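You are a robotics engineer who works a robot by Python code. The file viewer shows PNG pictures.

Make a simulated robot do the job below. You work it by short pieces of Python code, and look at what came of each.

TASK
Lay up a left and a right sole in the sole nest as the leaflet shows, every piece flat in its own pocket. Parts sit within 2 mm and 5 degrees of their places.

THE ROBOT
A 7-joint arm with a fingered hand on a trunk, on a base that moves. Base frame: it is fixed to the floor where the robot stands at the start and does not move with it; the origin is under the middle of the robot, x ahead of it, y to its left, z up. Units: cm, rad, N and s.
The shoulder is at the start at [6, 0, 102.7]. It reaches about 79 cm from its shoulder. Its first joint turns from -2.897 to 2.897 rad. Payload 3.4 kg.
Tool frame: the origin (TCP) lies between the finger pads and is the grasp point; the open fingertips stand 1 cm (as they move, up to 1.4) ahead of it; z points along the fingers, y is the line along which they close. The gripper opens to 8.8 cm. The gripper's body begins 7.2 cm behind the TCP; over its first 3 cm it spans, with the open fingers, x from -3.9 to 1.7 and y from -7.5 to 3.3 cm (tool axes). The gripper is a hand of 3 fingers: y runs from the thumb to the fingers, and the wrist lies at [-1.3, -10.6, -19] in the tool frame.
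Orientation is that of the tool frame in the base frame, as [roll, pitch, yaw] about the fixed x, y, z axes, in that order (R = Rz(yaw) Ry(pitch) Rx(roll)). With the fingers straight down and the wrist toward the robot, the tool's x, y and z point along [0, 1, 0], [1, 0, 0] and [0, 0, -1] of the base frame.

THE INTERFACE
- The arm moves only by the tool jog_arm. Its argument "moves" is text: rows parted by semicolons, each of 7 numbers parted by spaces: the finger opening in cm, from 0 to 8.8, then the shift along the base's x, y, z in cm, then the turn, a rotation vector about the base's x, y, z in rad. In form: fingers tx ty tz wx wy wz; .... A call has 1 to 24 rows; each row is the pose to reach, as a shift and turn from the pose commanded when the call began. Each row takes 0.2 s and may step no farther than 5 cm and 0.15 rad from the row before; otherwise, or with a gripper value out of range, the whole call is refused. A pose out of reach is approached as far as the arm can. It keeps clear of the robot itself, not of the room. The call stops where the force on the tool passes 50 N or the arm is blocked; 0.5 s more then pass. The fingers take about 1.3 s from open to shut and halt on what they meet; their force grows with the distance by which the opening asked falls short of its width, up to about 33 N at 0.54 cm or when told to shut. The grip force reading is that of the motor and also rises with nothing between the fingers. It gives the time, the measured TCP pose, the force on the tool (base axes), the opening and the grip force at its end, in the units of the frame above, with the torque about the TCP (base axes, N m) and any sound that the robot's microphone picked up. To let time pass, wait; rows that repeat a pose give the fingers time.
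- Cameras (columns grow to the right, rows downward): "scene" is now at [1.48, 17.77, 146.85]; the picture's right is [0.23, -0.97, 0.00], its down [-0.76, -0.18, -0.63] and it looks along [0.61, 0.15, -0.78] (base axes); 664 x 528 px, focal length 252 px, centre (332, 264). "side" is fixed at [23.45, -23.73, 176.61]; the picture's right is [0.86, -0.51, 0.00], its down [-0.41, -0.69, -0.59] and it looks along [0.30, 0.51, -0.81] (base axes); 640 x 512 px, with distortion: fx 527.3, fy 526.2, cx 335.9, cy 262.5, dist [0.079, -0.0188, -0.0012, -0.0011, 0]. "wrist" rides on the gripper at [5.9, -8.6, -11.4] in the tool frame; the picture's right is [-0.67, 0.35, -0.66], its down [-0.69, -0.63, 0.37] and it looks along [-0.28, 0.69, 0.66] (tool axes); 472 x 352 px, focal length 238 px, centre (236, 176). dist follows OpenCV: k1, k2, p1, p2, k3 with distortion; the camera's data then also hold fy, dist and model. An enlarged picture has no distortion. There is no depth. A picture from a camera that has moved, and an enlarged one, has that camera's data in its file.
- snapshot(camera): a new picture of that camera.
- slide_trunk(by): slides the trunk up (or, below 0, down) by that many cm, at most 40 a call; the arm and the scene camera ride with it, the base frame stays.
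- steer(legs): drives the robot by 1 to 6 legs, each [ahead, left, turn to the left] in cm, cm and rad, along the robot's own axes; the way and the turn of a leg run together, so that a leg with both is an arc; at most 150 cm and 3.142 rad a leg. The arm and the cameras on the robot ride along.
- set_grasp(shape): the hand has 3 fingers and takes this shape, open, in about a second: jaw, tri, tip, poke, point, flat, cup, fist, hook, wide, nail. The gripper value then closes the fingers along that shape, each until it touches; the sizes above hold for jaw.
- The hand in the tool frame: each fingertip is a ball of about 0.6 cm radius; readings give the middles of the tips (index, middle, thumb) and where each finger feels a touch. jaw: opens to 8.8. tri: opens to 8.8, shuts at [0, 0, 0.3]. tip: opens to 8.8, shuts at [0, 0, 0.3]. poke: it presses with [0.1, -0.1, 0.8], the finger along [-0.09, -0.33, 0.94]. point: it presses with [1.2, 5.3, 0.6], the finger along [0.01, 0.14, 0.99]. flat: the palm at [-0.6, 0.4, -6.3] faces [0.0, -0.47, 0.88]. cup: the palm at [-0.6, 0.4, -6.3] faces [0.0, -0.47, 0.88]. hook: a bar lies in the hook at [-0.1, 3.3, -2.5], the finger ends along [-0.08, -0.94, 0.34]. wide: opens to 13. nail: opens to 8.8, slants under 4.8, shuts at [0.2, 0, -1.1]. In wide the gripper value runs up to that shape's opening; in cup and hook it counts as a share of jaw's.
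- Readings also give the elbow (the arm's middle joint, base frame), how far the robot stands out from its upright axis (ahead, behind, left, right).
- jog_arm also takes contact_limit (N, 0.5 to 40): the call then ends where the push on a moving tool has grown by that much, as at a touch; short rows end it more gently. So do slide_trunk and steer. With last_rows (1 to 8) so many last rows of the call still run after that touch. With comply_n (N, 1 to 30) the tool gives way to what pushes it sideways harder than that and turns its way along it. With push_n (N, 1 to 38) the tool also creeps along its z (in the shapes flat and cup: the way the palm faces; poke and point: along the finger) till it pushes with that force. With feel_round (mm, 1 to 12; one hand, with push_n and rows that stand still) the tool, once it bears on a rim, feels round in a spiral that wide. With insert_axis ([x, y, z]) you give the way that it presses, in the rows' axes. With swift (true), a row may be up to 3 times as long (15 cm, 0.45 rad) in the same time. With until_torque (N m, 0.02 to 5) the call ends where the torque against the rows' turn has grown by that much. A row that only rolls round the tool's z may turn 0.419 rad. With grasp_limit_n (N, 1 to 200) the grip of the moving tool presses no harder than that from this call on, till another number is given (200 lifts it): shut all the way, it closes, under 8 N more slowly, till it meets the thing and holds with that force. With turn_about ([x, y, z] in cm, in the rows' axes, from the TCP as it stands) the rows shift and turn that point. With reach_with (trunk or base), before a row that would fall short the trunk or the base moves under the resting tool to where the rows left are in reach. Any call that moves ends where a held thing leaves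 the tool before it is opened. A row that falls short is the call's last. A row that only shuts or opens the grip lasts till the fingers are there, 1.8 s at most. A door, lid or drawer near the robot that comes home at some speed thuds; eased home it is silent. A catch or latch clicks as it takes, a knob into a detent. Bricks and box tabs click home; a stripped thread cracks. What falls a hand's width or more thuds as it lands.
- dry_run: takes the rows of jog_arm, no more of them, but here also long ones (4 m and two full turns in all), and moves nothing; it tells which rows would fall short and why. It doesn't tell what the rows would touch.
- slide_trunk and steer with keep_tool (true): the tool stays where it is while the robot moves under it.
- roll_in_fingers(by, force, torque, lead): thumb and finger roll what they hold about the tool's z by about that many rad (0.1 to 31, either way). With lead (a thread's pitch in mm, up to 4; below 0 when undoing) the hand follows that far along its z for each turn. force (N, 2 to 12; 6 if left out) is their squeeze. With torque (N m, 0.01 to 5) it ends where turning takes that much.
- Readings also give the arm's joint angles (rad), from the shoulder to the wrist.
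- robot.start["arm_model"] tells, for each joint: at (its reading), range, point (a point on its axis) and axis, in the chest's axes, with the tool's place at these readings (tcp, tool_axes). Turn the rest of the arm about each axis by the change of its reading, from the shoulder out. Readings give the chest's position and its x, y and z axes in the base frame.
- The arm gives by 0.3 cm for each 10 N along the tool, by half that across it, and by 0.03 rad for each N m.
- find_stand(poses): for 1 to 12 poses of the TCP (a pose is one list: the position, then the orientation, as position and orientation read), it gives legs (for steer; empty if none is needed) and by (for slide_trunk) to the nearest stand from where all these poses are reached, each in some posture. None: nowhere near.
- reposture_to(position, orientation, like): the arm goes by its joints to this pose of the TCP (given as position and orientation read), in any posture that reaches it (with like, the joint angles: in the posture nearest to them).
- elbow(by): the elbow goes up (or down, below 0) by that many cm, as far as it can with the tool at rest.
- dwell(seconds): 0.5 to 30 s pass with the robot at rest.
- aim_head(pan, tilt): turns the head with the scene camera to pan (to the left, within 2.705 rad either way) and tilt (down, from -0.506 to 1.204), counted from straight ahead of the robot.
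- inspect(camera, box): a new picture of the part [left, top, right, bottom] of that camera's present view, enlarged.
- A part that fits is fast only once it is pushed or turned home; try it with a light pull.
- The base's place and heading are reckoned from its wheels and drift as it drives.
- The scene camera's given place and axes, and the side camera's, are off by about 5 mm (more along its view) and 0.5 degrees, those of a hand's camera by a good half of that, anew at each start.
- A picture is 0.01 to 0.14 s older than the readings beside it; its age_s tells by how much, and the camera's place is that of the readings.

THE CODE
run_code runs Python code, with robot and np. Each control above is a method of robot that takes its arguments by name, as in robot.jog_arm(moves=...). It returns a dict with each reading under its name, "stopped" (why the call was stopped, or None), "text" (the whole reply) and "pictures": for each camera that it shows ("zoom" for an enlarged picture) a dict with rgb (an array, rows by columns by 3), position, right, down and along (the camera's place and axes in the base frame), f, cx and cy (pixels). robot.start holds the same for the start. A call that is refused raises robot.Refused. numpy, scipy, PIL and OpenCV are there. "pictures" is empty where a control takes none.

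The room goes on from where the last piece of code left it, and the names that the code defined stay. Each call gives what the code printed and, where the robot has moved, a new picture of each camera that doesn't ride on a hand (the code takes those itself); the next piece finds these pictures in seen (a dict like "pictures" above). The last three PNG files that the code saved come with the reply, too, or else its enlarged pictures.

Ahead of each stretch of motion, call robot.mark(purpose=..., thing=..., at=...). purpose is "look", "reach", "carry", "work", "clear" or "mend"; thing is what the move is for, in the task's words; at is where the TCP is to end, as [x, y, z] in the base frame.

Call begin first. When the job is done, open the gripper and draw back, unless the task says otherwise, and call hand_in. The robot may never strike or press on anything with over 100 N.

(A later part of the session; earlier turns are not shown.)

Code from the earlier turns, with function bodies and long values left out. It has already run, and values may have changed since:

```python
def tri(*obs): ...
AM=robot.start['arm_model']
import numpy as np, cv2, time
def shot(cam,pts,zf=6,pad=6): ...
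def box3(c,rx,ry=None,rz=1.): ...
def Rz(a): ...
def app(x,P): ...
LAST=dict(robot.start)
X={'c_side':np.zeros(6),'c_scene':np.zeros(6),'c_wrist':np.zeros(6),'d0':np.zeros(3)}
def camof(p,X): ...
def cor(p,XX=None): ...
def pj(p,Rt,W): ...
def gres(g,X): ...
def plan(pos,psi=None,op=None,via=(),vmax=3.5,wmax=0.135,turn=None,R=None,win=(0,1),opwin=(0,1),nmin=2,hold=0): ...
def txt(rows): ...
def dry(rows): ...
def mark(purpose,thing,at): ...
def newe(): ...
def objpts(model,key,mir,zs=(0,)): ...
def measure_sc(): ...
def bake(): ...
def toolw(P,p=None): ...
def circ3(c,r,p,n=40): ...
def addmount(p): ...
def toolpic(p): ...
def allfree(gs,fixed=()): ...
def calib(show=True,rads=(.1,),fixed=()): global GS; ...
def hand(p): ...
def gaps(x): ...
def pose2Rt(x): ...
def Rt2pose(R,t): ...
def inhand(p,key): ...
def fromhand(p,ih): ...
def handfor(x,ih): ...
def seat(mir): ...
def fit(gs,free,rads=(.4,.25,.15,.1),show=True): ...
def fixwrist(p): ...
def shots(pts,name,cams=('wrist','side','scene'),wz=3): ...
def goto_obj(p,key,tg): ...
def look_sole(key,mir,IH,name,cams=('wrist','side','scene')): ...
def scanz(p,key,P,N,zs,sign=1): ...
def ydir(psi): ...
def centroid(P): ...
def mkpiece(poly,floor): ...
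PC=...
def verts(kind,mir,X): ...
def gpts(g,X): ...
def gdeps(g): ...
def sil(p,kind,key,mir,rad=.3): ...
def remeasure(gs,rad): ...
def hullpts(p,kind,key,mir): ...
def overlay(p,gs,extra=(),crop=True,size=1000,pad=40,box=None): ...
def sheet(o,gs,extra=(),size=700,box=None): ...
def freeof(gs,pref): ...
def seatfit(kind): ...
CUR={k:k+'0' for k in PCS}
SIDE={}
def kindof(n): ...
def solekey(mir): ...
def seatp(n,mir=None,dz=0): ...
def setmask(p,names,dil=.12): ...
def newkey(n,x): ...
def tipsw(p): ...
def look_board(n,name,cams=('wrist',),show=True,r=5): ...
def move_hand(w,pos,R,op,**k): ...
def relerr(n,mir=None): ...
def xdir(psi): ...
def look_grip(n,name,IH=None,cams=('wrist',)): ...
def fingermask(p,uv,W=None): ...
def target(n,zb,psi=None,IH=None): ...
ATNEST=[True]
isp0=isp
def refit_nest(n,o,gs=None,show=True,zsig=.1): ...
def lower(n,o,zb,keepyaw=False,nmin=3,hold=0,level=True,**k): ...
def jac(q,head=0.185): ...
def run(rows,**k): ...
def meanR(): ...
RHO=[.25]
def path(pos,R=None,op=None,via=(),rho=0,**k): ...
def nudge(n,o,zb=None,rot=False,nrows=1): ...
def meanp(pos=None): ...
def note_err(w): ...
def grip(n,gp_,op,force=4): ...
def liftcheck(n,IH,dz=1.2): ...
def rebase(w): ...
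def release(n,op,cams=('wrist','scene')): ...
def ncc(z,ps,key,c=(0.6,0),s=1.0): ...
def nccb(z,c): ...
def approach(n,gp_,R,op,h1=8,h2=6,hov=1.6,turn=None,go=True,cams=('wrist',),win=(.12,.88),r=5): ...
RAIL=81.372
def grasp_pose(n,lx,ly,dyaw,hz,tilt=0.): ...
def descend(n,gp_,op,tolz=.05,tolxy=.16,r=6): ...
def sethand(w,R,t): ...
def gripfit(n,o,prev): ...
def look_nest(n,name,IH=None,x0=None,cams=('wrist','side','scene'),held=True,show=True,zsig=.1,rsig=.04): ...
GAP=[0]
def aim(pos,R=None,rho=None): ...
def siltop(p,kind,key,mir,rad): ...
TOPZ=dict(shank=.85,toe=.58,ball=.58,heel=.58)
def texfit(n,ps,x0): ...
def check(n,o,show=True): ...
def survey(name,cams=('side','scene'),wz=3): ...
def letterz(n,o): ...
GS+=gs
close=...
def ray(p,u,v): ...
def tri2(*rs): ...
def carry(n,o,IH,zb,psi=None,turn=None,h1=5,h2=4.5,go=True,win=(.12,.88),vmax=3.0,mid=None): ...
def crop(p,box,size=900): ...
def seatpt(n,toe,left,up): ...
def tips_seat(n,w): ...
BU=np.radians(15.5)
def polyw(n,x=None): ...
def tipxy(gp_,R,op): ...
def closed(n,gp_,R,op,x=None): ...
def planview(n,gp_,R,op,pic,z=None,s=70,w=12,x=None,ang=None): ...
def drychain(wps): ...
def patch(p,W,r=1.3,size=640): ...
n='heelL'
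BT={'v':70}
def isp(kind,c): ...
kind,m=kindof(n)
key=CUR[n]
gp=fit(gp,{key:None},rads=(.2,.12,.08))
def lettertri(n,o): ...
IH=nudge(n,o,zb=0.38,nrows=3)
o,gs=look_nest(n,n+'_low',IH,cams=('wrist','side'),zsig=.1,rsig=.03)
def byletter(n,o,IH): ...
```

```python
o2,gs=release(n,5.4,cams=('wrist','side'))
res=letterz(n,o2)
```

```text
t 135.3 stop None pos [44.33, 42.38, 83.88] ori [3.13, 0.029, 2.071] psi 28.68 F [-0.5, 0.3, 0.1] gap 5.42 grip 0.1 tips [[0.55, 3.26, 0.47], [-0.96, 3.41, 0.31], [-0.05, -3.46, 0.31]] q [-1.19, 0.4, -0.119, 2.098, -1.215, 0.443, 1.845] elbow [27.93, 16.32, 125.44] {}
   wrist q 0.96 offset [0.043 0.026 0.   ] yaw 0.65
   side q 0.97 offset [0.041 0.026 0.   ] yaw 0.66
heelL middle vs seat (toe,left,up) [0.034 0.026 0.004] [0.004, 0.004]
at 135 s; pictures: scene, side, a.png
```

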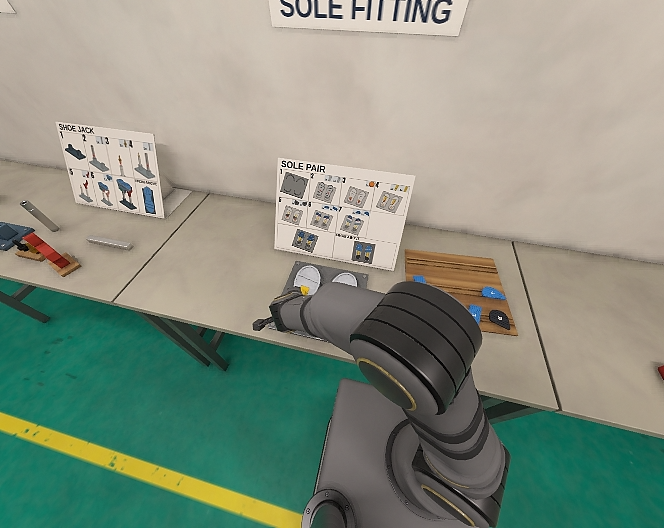

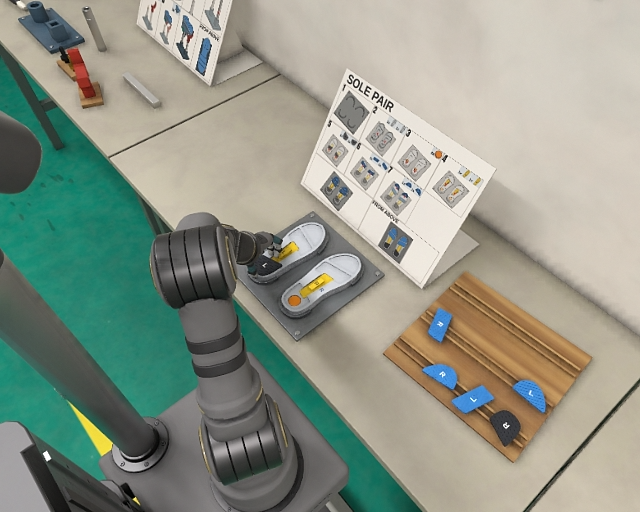

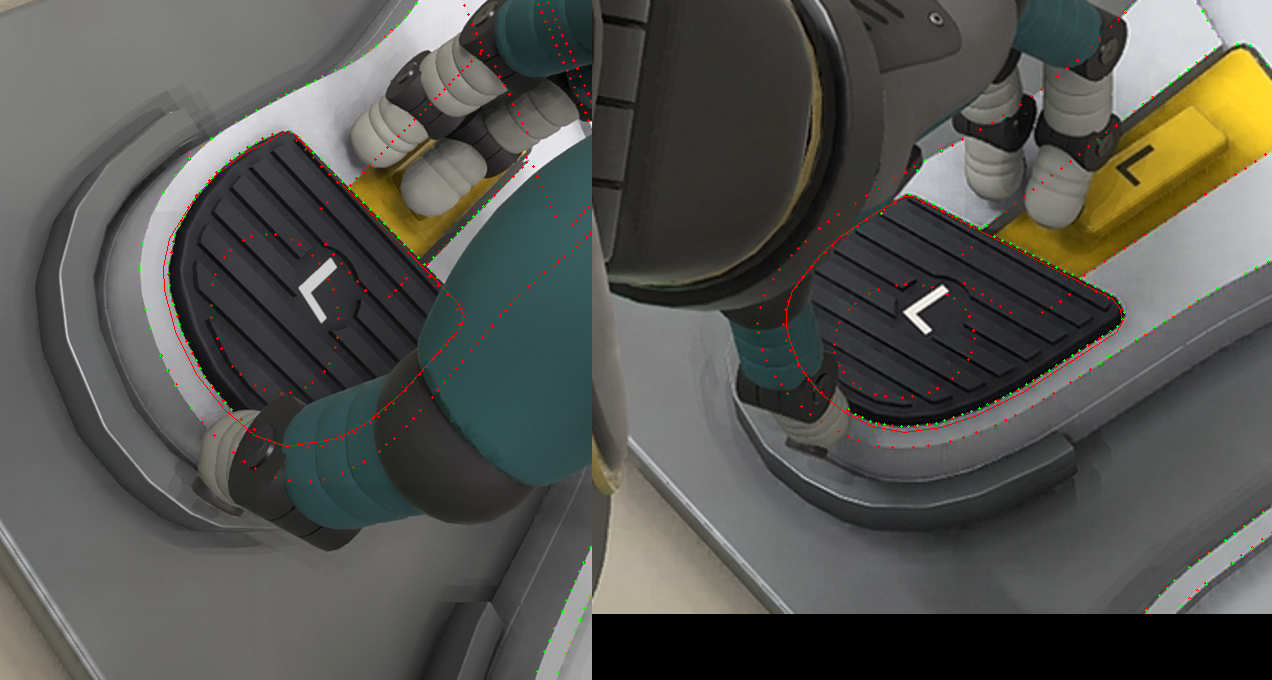

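```python
def nestpt(side,kind,up=.8):
    c=PC[kind]['c'];return app(np.r_[X[solekey(side)][:4],0,0],[c[0],c[1]*(-1 if side else 1),up])
def bp(nn): return np.r_[X[CUR[nn]][:2],RAIL+.7]
def leg(p,ps,h=4): return [(p+[0,0,h],ps),(p,ps),(p+[0,0,h],ps)]
p0=np.array(LAST['position'])
base=[(p0+[0,0,4],28.7)]
print('A');drychain(base+leg(bp('heelR'),-82)+leg(nestpt(0,'heel'),103)+leg(bp('ballR'),25)+leg(nestpt(0,'ball'),106))
print('B');drychain(base+[(bp('ballL')+[0,0,4],4)]+leg(bp('ballL'),4)+leg(nestpt(1,'ball'),-84))
print('C');drychain(base+[(nestpt(0,'ball')+[0,0,4],106)]+leg(bp('ballL'),4)+leg(nestpt(1,'ball'),-84))
print('D');drychain(base+leg(bp('ballL'),86)+leg(nestpt(1,'ball'),-3))
```

```text
A
18 would fall short: row 7, 8 (row 7: joint 4 at its end (1 is at the shoulder); short by 12.3 cm and 0.838 rad; another posture of the arm reaches the last pose; with reach_with the robot looks for a place from which the rows are in reach)
fingertips at the last pose, as now bent (base frame): [[55.0, 36.2, 87.2], [56.5, 36.6, 87.3], [57.3, 29.9, 87.3]]
B
9 would fall short: row 2, 7, 8, 9 (row 2: joint 4 at its end (1 is at the shoulder); short by 26.5 cm and 0.227 rad; no clear posture reaches the last pose from here; it does with the base 10.0 cm ahead and 0.0 to the left; it does with the tool turned by [0.209, -0.157, 0.0] rad about the base axes; with reach_with the robot looks for a place from which the rows are in reach)
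fingertips at the last pose, as now bent (base frame): [[55.2, 41.1, 87.2], [53.7, 40.9, 87.3], [54.0, 47.7, 87.3]]
C
11 would fall short: row 9, 10, 11 (row 9: joint 6 at its end (1 is at the shoulder); short by 0.5 cm and 0.017 rad; no clear posture reaches the last pose from here; it does with the base 10.0 cm ahead and 0.0 to the left; it does with the tool turned by [0.209, -0.157, 0.0] rad about the base axes; with reach_with the robot looks for a place from which the rows are in reach)
fingertips at the last pose, as now bent (base frame): [[55.2, 41.1, 87.2], [53.7, 40.9, 87.3], [54.0, 47.7, 87.3]]
D
8 every row is in reach
fingertips at the last pose, as now bent (base frame): [[57.7, 44.6, 87.2], [57.6, 43.1, 87.3], [50.9, 44.5, 87.3]]
at 135 s; pictures: scene, side
```

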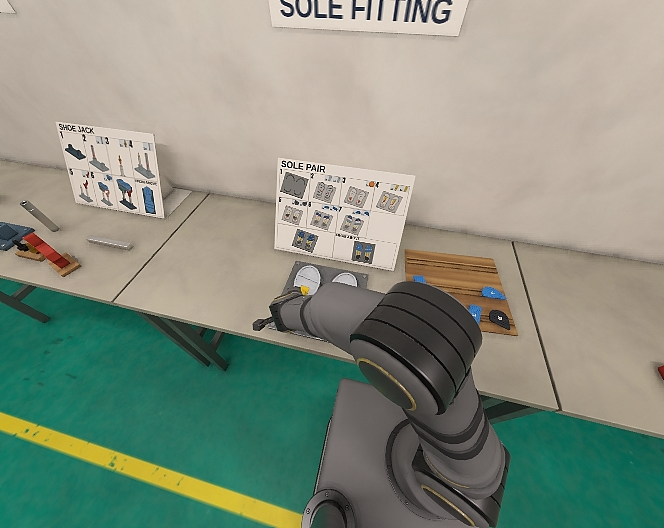

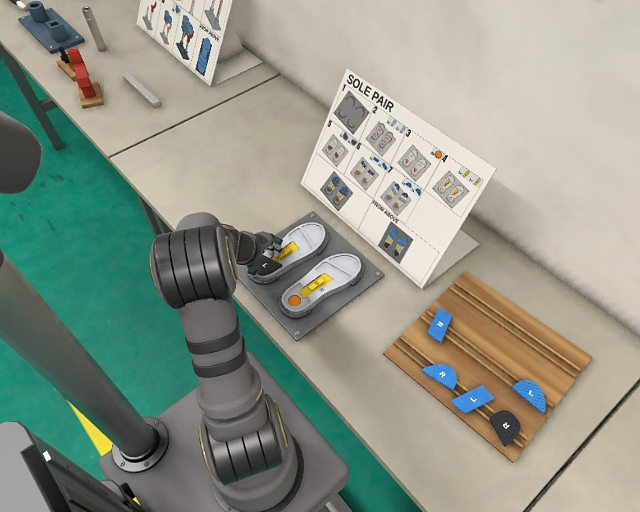

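```python
n='heelR';ATNEST[0]=False
GSP=(.33,-.13,92,.70,-.01);op=6.2
gp_,Rg=grasp_pose(n,*GSP)
p=shot('side',box3(X[CUR[n]][:3],6.5),6,pad=6);planview(n,gp_,Rg,op,p,s=70).save('b.png')
p0=np.array(LAST['position']);t=gp_+[0,0,1.5]
rows=path(t,Rg,op,via=[p0+[0,0,6],t+[0,0,6]],win=(.1,.9),opwin=(.15,.7),vmax=3.8);print(len(rows));d=dry(rows)
print(AM['joints'] if 'joints' in AM else AM)
```

```text
heelR travel, normal off (deg) [(np.float64(0.57), 6), (np.float64(0.53), -1), (np.float64(0.47), -5)] s of closed tips [-0.2 -1.6  0.1]
21
every row is in reach
fingertips at the last pose, as now bent (base frame): [[67.1, -13.9, 83.2], [65.6, -14.1, 83.3], [65.7, -7.3, 83.2]]
{'at': [-1.49802, 0.0651, -0.05219, 1.56259, -0.64193, 1.45037, 1.50517], 'range': [[-2.86234, 2.86234], [-1.46608, 2.05949], [-2.56563, 2.56563], [0.03491, 2.56563], [-2.86234, 2.86234], [-2.00713, 2.00713], [-3.00197, 3.00197]], 'point': [[6.07, -0.09, -15.32], [6.08, -0.11, 0.03], [6.13, 0.39, 7.83], [6.65, 4.94, 25.8], [7.9, 14.98, 28.66], [10.53, 35.91, 27.48], [14.74, 35.91, 21.89]], 'axis': [[-0.0008, 0.0011, -1.0], [-0.9974, 0.0726, 0.0009], [0.0055, 0.0638, 0.9979], [-0.9922, 0.1244, -0.0024], [0.1243, 0.9907, -0.0558], [-0.7975, 0.0663, -0.5997], [0.6011, 0.0008, -0.7992]], 'slides': [False, False, False, False, False, False, False], 'tcp': [21.1, 37.19, 8.49], 'tool_axes': [[0.0, 1.0, 0.001], [1.0, 0.0, -0.0009], [-0.0009, 0.001, -1.0]]}
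at 135 s; pictures: scene, side, b.png
```

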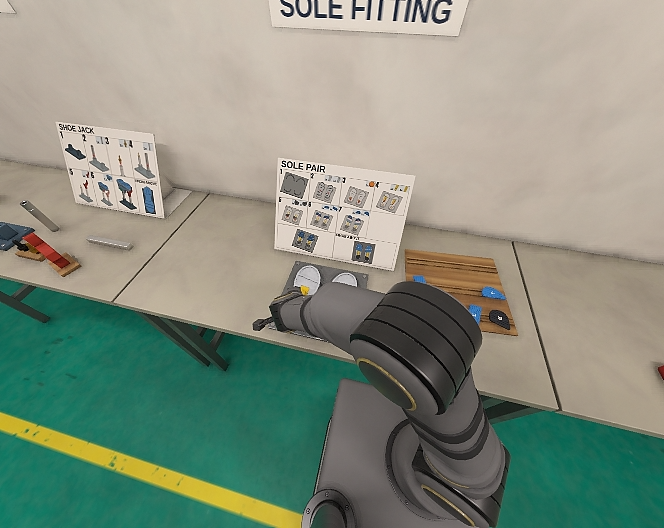

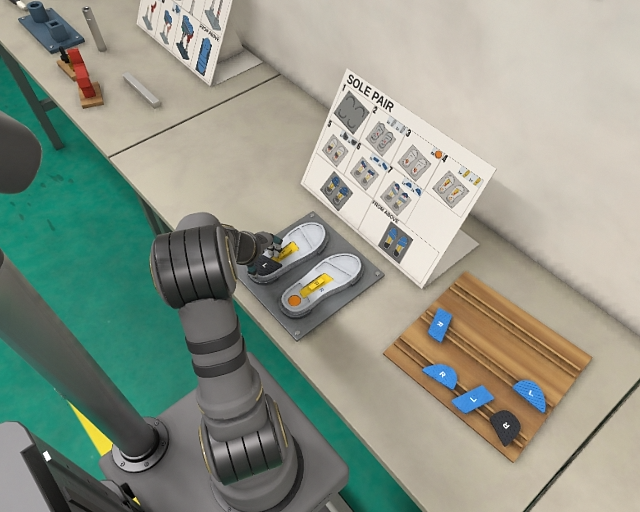

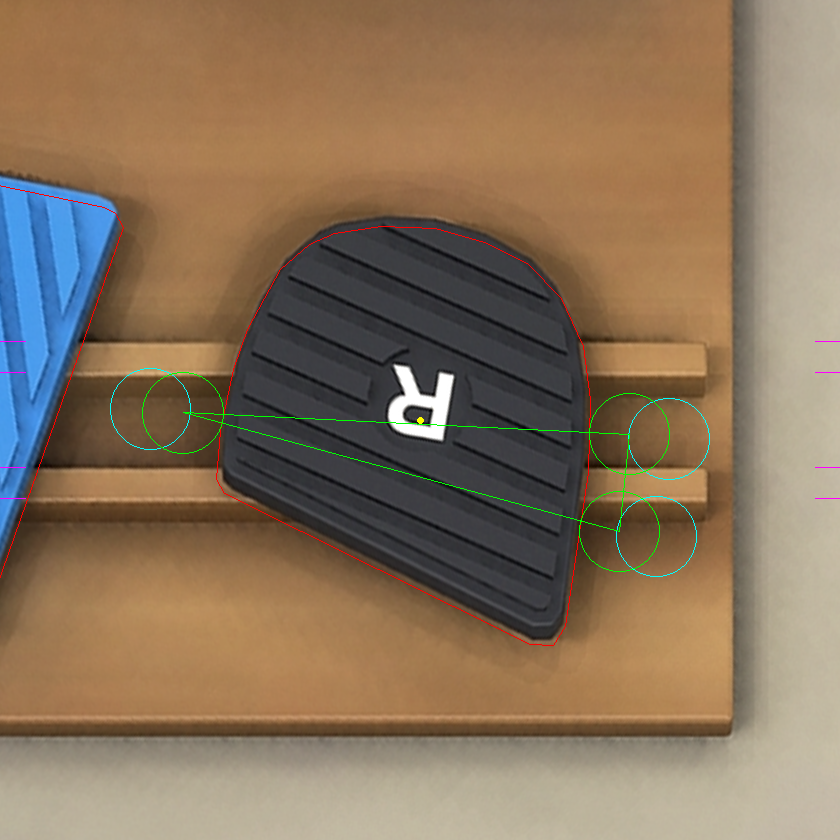

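```python
def bezpt(P,s):
    P=np.array(P,float)
    while len(P)>1: P=P[:-1]*(1-s)+P[1:]*s
    return P[0]
def sm(s,a,b):
    s=np.clip((s-a)/(b-a),0,1);return s*s*(3-2*s)
a_=[(p0+np.array(rows[i][1:4]),28.7+np.degrees(rows[i][6])) for i in(3,7,10,13,16,20)]
tn=nestpt(0,'heel',1.7)
for mid,w in(([72,18,90],(0.0,.9)),([68,18,90],(0,.85))):
    P=[gp_,gp_+[0,0,7],mid,tn+[0,0,5],tn]
    c_=[(bezpt(P,s),-81.7+185*np.clip((s-w[0])/(w[1]-w[0]),0,1)) for s in np.linspace(0,1,16)]
    print(np.round([np.r_[q,a] for q,a in c_],1).tolist())
    drychain(a_+c_)
```

```text
[[66.2, -10.8, 82.1, -81.7], [66.3, -10.1, 83.8, -68.0], [66.5, -8.1, 85.2, -54.3], [66.5, -5.2, 86.4, -40.6], [66.3, -1.6, 87.3, -26.9], [65.7, 2.4, 88.0, -13.2], [64.7, 6.7, 88.4, 0.5], [63.2, 11.1, 88.7, 14.2], [61.2, 15.3, 88.9, 27.9], [58.9, 19.3, 88.8, 41.6], [56.3, 22.8, 88.6, 55.3], [53.6, 25.9, 88.1, 69.0], [51.1, 28.3, 87.6, 82.7], [48.8, 30.1, 86.8, 96.4], [47.2, 31.2, 85.8, 103.3], [46.6, 31.6, 84.6, 103.3]]
22 every row is in reach
fingertips at the last pose, as now bent (base frame): [[45.4, 34.7, 84.1], [46.9, 35.0, 84.2], [47.4, 28.3, 84.2]]
[[66.2, -10.8, 82.1, -81.7], [66.2, -10.1, 83.8, -67.2], [66.2, -8.1, 85.2, -52.7], [65.9, -5.2, 86.4, -38.2], [65.4, -1.6, 87.3, -23.7], [64.5, 2.4, 88.0, -9.2], [63.3, 6.7, 88.4, 5.4], [61.7, 11.1, 88.7, 19.9], [59.7, 15.3, 88.9, 34.4], [57.5, 19.3, 88.8, 48.9], [55.1, 22.8, 88.6, 63.4], [52.7, 25.9, 88.1, 77.9], [50.4, 28.3, 87.6, 92.4], [48.5, 30.1, 86.8, 103.3], [47.1, 31.2, 85.8, 103.3], [46.6, 31.6, 84.6, 103.3]]
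22 every row is in reach
fingertips at the last pose, as now bent (base frame): [[45.4, 34.7, 84.1], [46.9, 35.0, 84.2], [47.4, 28.3, 84.2]]
at 135 s; pictures: scene, side
```

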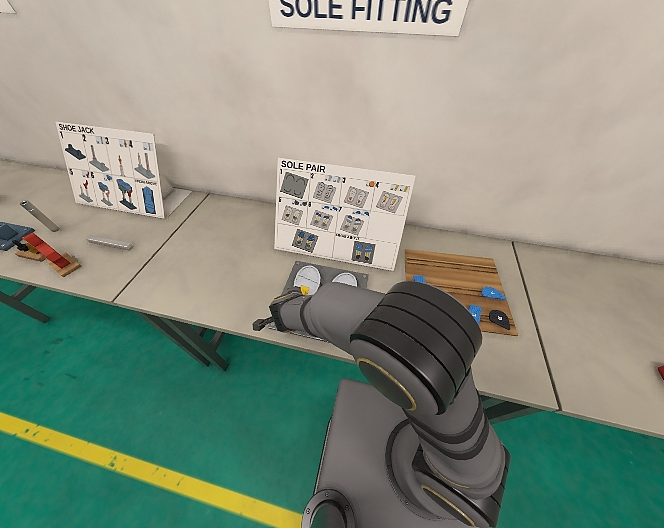

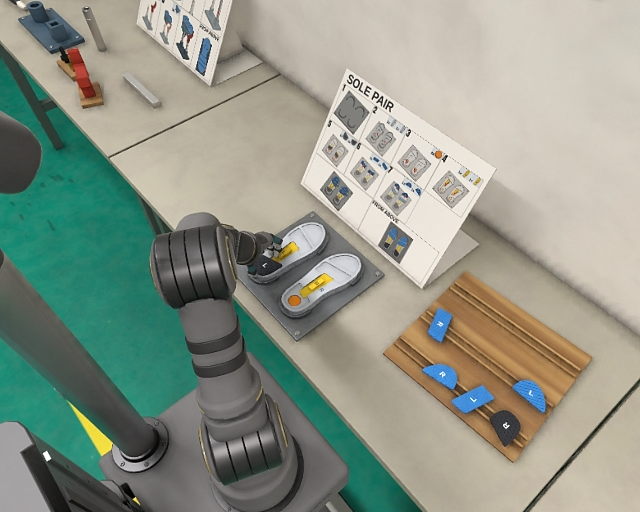

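```python
o,gs=approach(n,gp_,Rg,op,h1=6,h2=6,hov=1.5,win=(.1,.9),r=5.5)
planview(n,gp_,Rg,op,o['wrist'],s=80,w=11).save('b.png')
```

```text
21 rows
every row is in reach
fingertips at the last pose, as now bent (base frame): [[67.1, -13.9, 83.2], [65.6, -14.1, 83.3], [65.7, -7.3, 83.2]]
t 140.4 stop None pos [66.38, -10.67, 83.5] ori [3.132, 0.003, 0.15] psi -81.40 F [-0.1, 0.3, 0.4] gap 6.28 grip 0.0 tips [[0.44, 3.71, 0.35], [-1.02, 3.77, 0.32], [0.05, -3.72, 0.25]] q [-0.248, 0.614, -0.611, 1.908, -0.529, 0.63, 1.775] elbow [41.32, 8.85, 122.2] {}
wrist heelR_hover toeL0 m 46 mad mm 0.04 mean -0.03
wrist heelR_hover ballL0 m 68 mad mm 0.06 mean -0.04
wrist heelR_hover heelR0  52 mad mm 0.03 mean -0.01
e101 [-0.067 -0.019 -0.027  0.    -0.     0.   ] [0.004 0.005 0.011 0.001 0.001 0.001]
hand [ 66.271 -10.771  83.467] reading-hand [0.109 0.101 0.033] tips z above piece bottom [1.788 1.824 1.815]
landing error [ 0.095  0.029 -0.105] rot [-0.001  0.004  0.005]
heelR travel, normal off (deg) [(np.float64(0.57), 6), (np.float64(0.53), -1), (np.float64(0.47), -5)] s of closed tips [-0.2 -1.6  0.1]
at 140 s; pictures: scene, side, a.png, b.png
```

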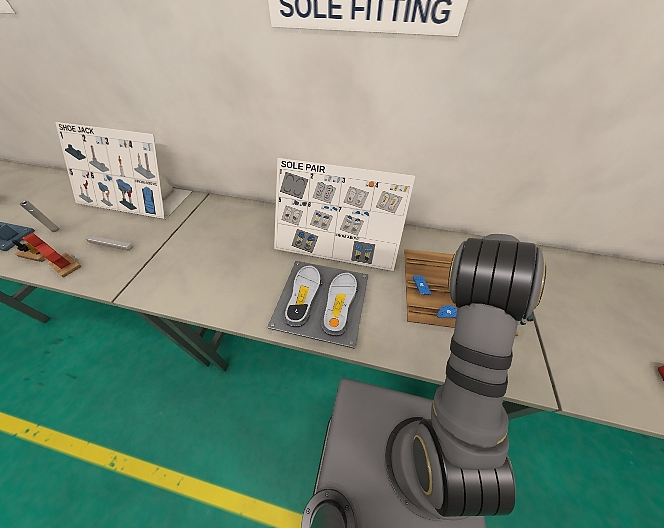

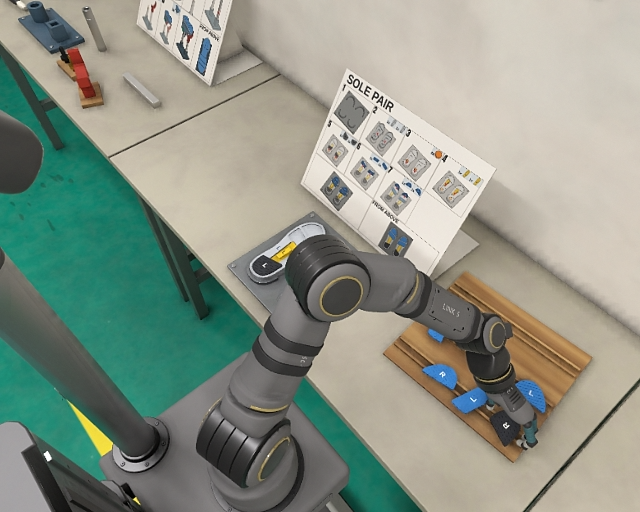

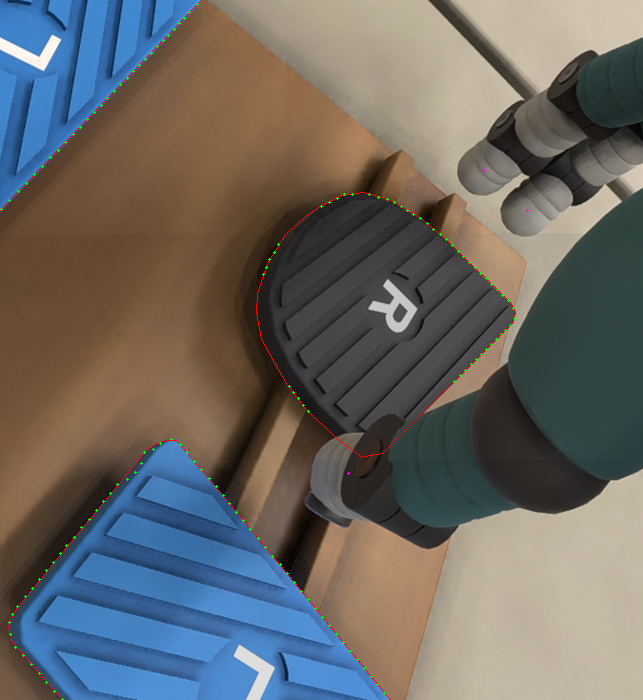

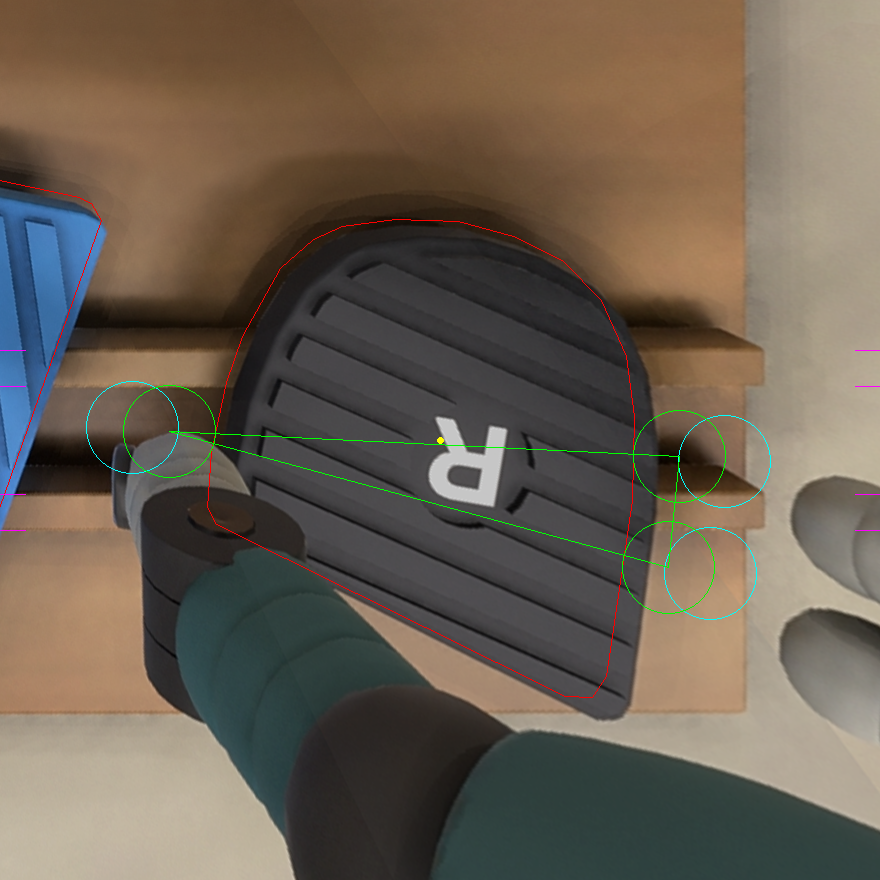

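```python
def descend(n,gp_,op,R=None,tolz=.05,tolxy=.16,r=6):
    run(path(gp_,R,op,vmax=1.,nmin=3,rho=RHO[0]))
    o,gs=look_board(n,n+'_down',r=r,show=False);note_err(o['wrist']);e=hand(o['wrist'])[1]-gp_;print('error at grasp pose',e)
    sheet(o,gs,[tipsw(o['wrist'])],size=700,box=box3(X[CUR[n]][:3],4.5)).save('a.png');GS.extend(gs)
    up=np.array([np.cos(BU),np.sin(BU)]);Rh,th=hand(o['wrist'])
    print('tips s (read)',(tipsw(o['wrist'])[:,:2]-X[CUR[n]][:2])@up,'(nominal)',(tipxy(th,Rh,op)[:,:2]-X[CUR[n]][:2])@up,'heights',tipxy(th,Rh,op)[:,2]-RAIL)
    return o,e,abs(e[2])<tolz and np.linalg.norm(e[:2])<tolxy
def tipxy(gp_,R,op):
    h=op/2+.62
    return np.array([gp_+R.apply(v) for v in([.5,h,.36],[-.94,h,.3],[0,-h,.24])])
gp_,Rg=grasp_pose(n,.35,-.13,93.2,.70,-.01)
planview(n,gp_,Rg,op,o['wrist'],s=80,w=11).save('b.png')
o,e,ok=descend(n,gp_,op,Rg);print(ok,LAST['force'])
```

```text
heelR travel, normal off (deg) [(np.float64(0.59), 4), (np.float64(0.57), -2), (np.float64(0.48), -6)] s of closed tips [-0.16 -1.59  0.01]
t 141.6 stop None pos [66.05, -10.81, 82.08] ori [3.13, 0.003, 0.166] psi -80.49 F [-0.1, 0.8, 2.5] gap 6.23 grip 0.0 tips [[0.5, 3.58, 0.37], [-1.02, 3.77, 0.32], [0.05, -3.72, 0.25]] q [-0.251, 0.646, -0.614, 1.922, -0.538, 0.585, 1.794] elbow [42.18, 9.22, 121.89] {'touch': [[0.21, 4.01, 0.93], None, None]}
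hand [ 66.056 -10.795  82.157] reading-hand [-0.006 -0.015 -0.077] tips z above piece bottom [0.463 0.521 0.498]
landing error [-0.059  0.019  0.038] rot [-0.002  0.003 -0.001]
error at grasp pose [-0.101  0.007  0.085]
tips s (read) [-0.302 -1.834  0.021] (nominal) [-0.317 -1.749 -0.029] heights [0.468 0.533 0.501]
False [-0.1, 0.8, 2.5]
at 142 s; pictures: scene, side, b.png, a.png
```

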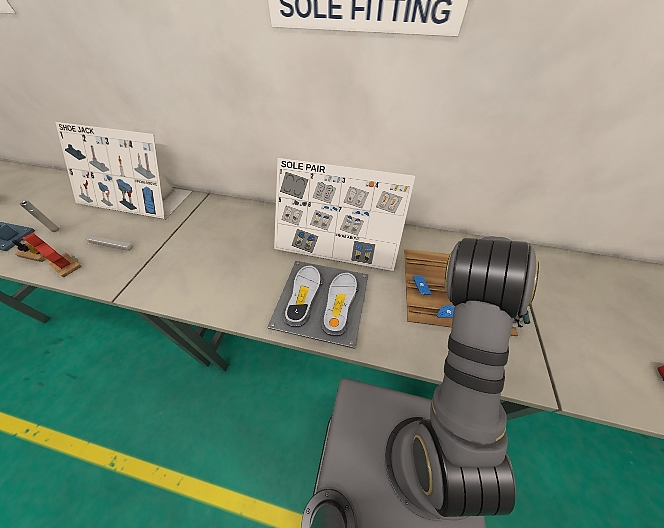

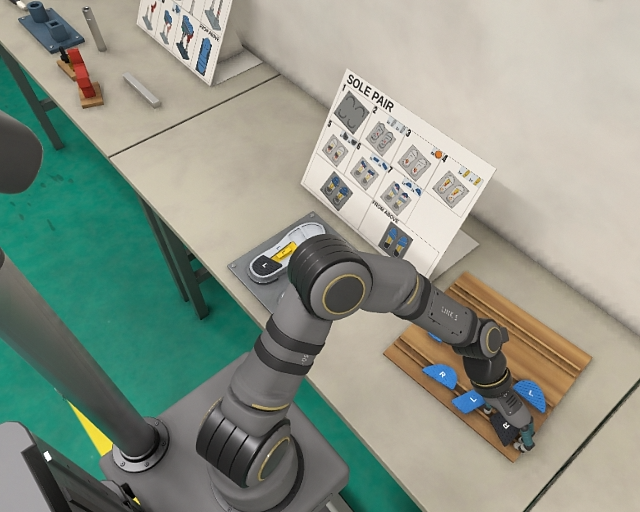

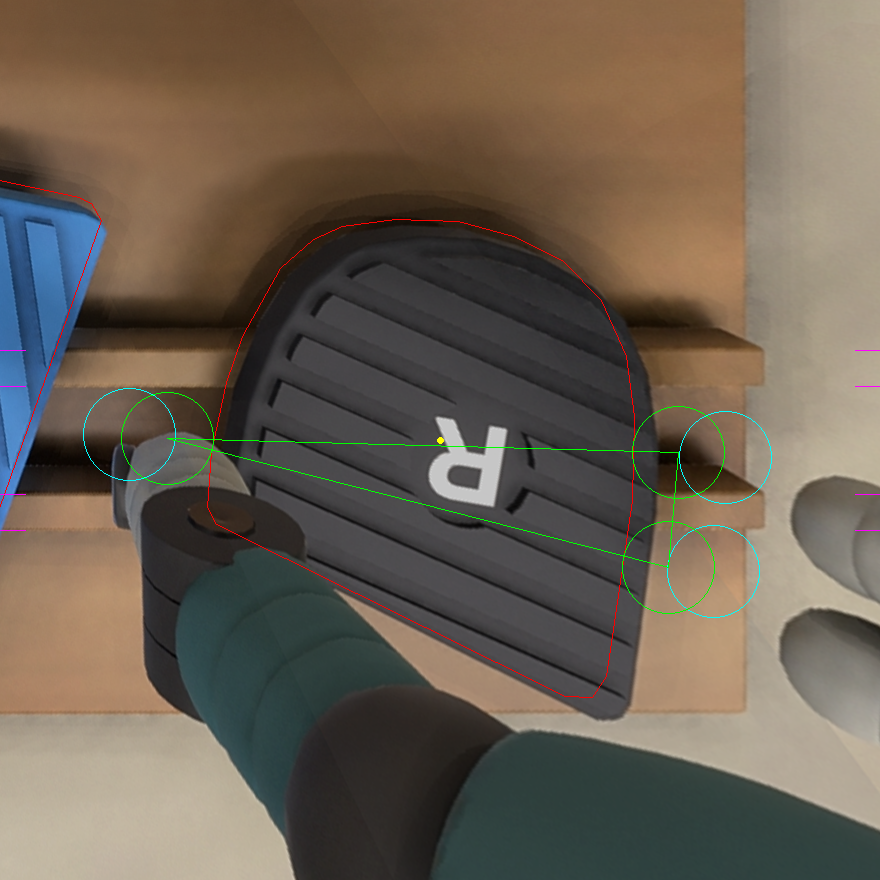

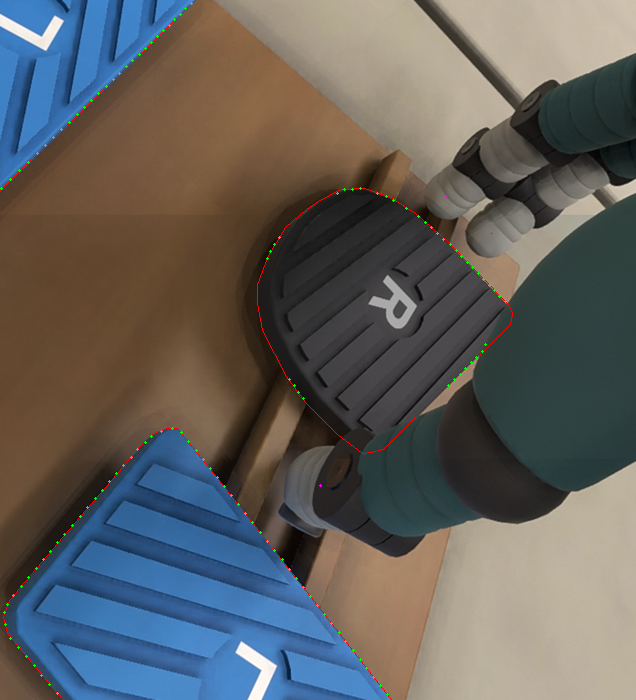

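```python
up=np.array([np.cos(BU),np.sin(BU),0])
g2=gp_+up*.05
d,_=aim(g2);print(d)
run([[op,d[0],d[1],d[2]*.3,0,0,0],[op,*d,0,0,0]])
def at_grasp(n,gp_,op,r=6):
    o,gs=look_board(n,n+'_down2',r=r,show=False);note_err(o['wrist']);e=hand(o['wrist'])[1]-gp_;print('error at grasp pose',e)
    sheet(o,gs,[tipsw(o['wrist'])],size=700,box=box3(X[CUR[n]][:3],4.5)).save('a.png')
    up=np.array([np.cos(BU),np.sin(BU)]);Rh,th=hand(o['wrist'])
    print('tips s (read)',(tipsw(o['wrist'])[:,:2]-X[CUR[n]][:2])@up,'(nominal)',(tipxy(th,Rh,op)[:,:2]-X[CUR[n]][:2])@up,'heights',tipxy(th,Rh,op)[:,2]-RAIL)
    return o,e
o,e=at_grasp(n,g2,op)
```

```text
[ 0.091  0.011 -0.037]
t 142.1 stop None pos [66.23, -10.81, 82.02] ori [3.129, 0.002, 0.163] psi -80.66 F [1.0, 1.2, 1.1] gap 6.1 grip 0.0 tips [[0.49, 3.66, 0.32], [-1.02, 3.77, 0.32], [0.04, -3.72, 0.32]] q [-0.251, 0.648, -0.614, 1.922, -0.538, 0.583, 1.796] elbow [41.85, 8.89, 121.93] {'touch': [[0.25, 4.03, 0.87], None, None]}
hand [ 66.055 -10.811  82.093] reading-hand [ 0.175  0.001 -0.073] tips z above piece bottom [0.453 0.459 0.36 ]
landing error [-0.145 -0.009  0.007] rot [-0.003  0.003 -0.001]
error at grasp pose [-0.15  -0.022  0.021]
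tips s (read) [-0.325 -1.838  0.004] (nominal) [-0.321 -1.753 -0.035] heights [0.407 0.471 0.433]
at 142 s; pictures: scene, side, a.png
```

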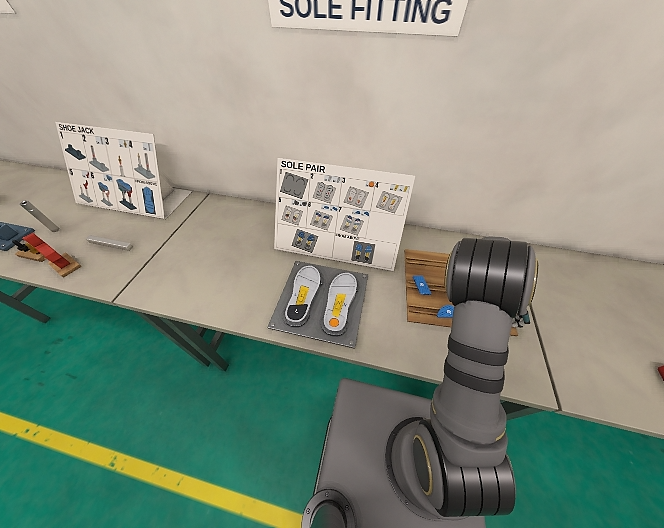

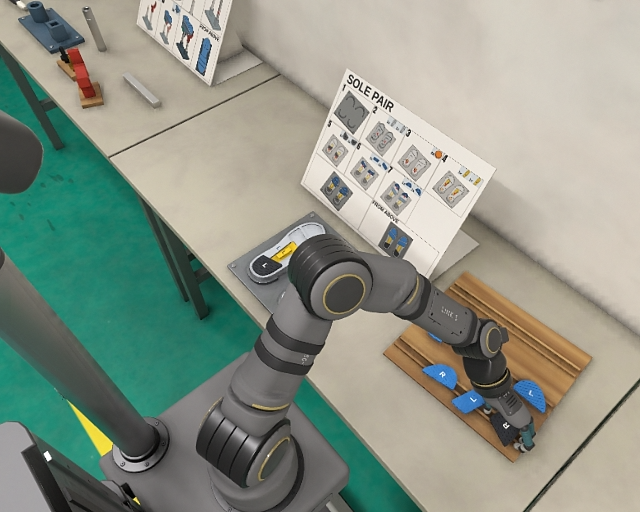

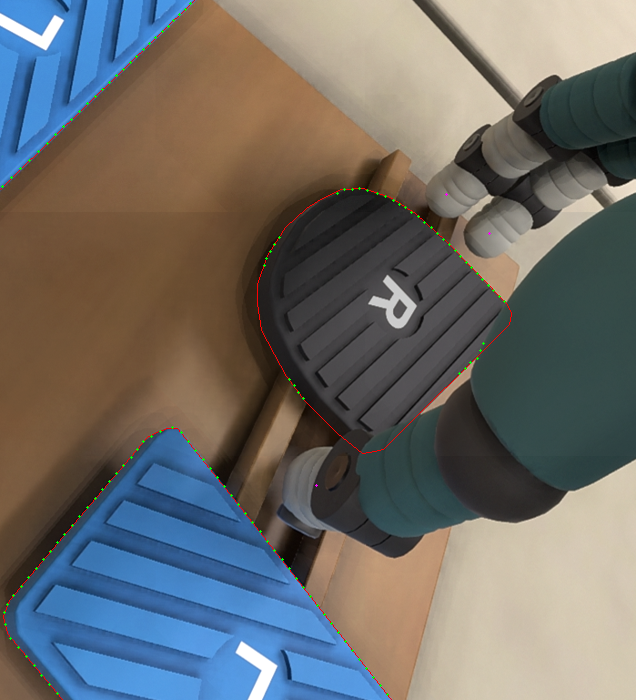

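```python
d=up*.14+[0,0,-.015]
run([[op,*d,0,0,0]])
o,e=at_grasp(n,g2,op)
```

```text
t 142.9 stop None pos [66.28, -10.51, 82.19] ori [3.129, 0.003, 0.163] psi -80.66 F [-0.4, -0.1, 0.5] gap 6.28 grip 0.1 tips [[0.53, 3.64, 0.44], [-1.02, 3.77, 0.32], [0.04, -3.72, 0.32]] q [-0.25, 0.651, -0.611, 1.915, -0.534, 0.588, 1.792] elbow [42.12, 8.87, 121.72] {}
hand [ 66.207 -10.693  82.057] reading-hand [0.073 0.183 0.133] tips z above piece bottom [0.292 0.42  0.329]
landing error [-0.114  0.072 -0.015] rot [-0.002  0.004 -0.001]
error at grasp pose [ 0.002  0.096 -0.015]
tips s (read) [-0.107 -1.662  0.183] (nominal) [-0.145 -1.577  0.144] heights [0.366 0.432 0.402]
at 143 s; pictures: scene, side, a.png
```

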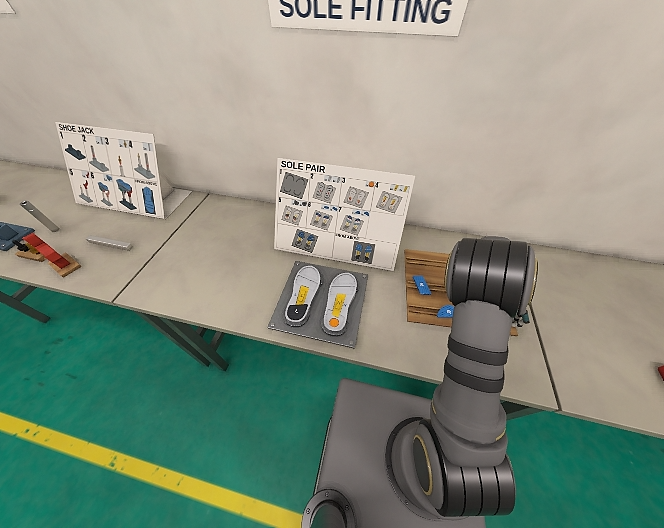

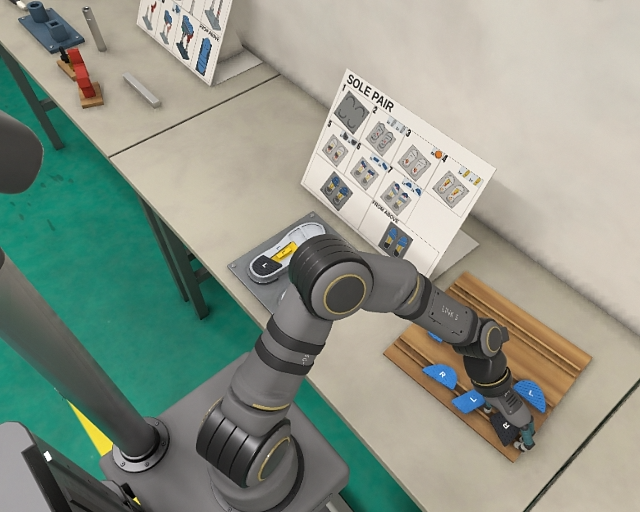

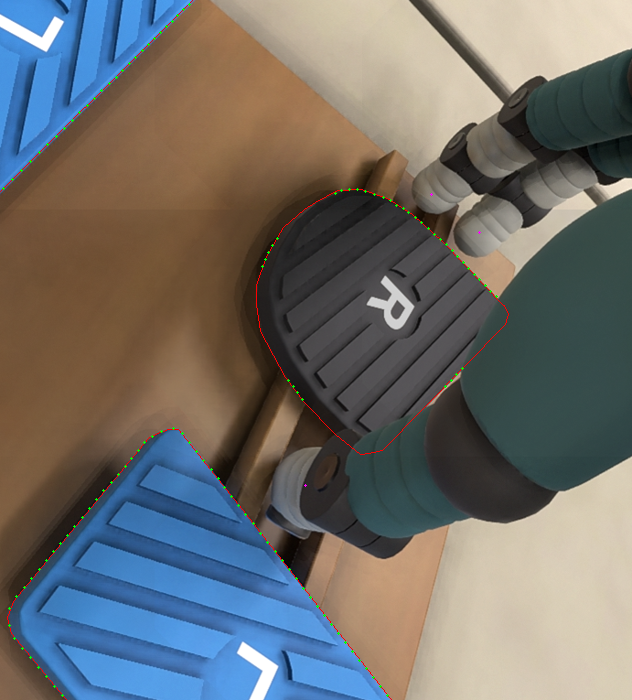

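```python
o,gs,IH=close(n,5,o['wrist'])
```

```text
t 144.4 stop None pos [66.26, -10.54, 82.17] ori [3.129, 0.003, 0.163] psi -80.66 F [-0.4, -1.3, 0.6] gap 4.78 grip 4.9 tips [[0.51, 2.73, 0.28], [-1.0, 2.91, 0.27], [0.03, -3.11, 0.29]] q [-0.25, 0.653, -0.611, 1.916, -0.534, 0.586, 1.794] elbow [42.01, 9.32, 121.87] {'touch': [[0.52, 2.39, 0.3], [-0.92, 2.6, 0.4], [-0.1, -2.69, 0.28]]}
wrist heelR_grip heelR_44  28 mad mm 0.04 mean -0.03
heelR_44 [ 66.484 -10.761  81.369   3.239  -0.003   0.   ] [0.012 0.018 0.019 0.015 0.005 0.006]
moved [-0.035  0.131  0.004 -0.012] in hand [0.265 0.105 0.688] tips above bottom [0.437 0.456 0.362] touch above bottom [0.41, 0.32, 0.38]
at 144 s; pictures: scene, side, a.png
```

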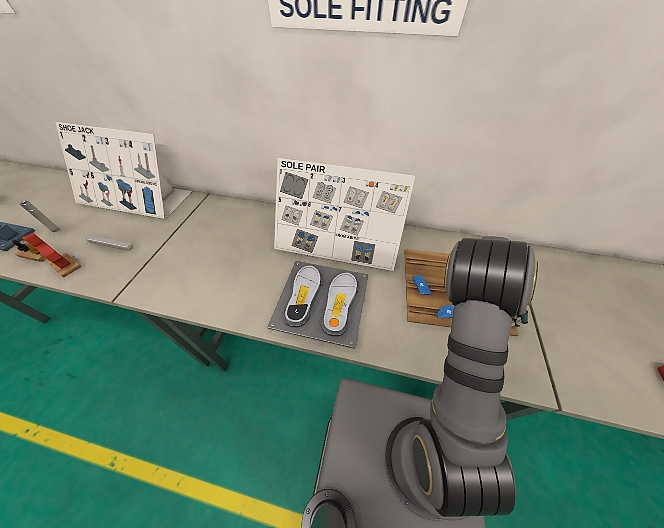

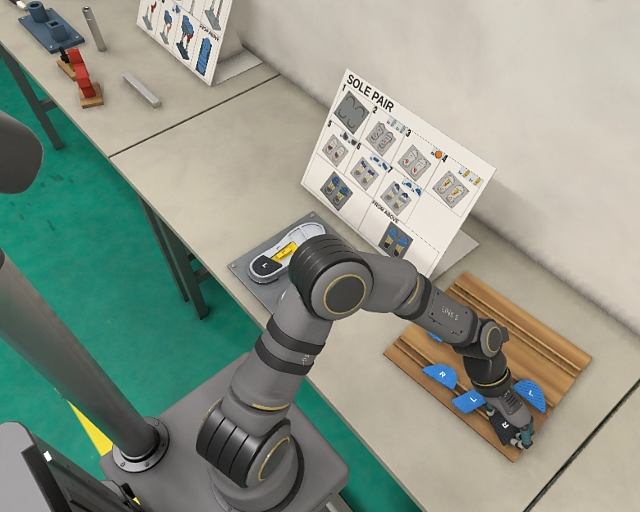

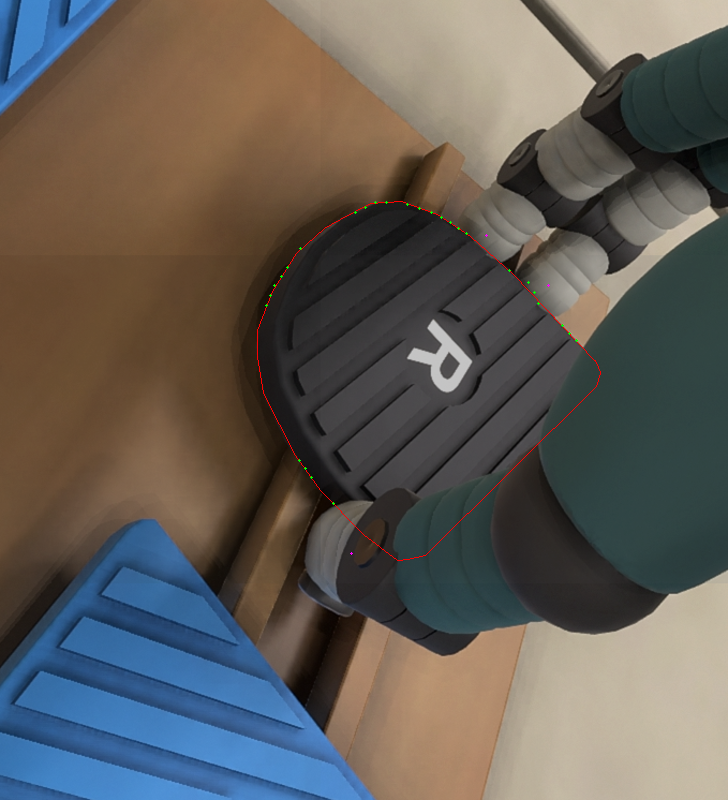

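```python
SIDE[n]=0
o,I2,k=liftcheck(n,IH,dz=2.2)
```

```text
t 145.5 stop None pos [66.3, -10.67, 84.27] ori [3.129, 0.003, 0.163] psi -80.66 F [0.1, -0.1, 0.6] gap 4.76 grip 5.1 tips [[0.51, 2.73, 0.28], [-1.0, 2.91, 0.27], [0.03, -3.11, 0.29]] q [-0.258, 0.588, -0.621, 1.918, -0.538, 0.635, 1.758] elbow [41.05, 8.64, 122.94] {'touch': [[0.46, 2.42, 0.37], [-0.93, 2.46, 0.38], [0.0, -2.7, 0.28]]}
before refit wrist heelR_lift heelR_45  46 mad mm 0.13 mean 0.10
wrist heelR_lift heelR_45  46 mad mm 0.05 mean -0.01
heelR_45 [ 66.532 -10.807  83.54   -3.063  -0.019  -0.009] [0.014 0.04  0.049 0.017 0.009 0.013]
in hand change [-0.022 -0.011 -0.002] [-0.949  0.378  1.027]
at 145 s; pictures: scene, side, b.png
```

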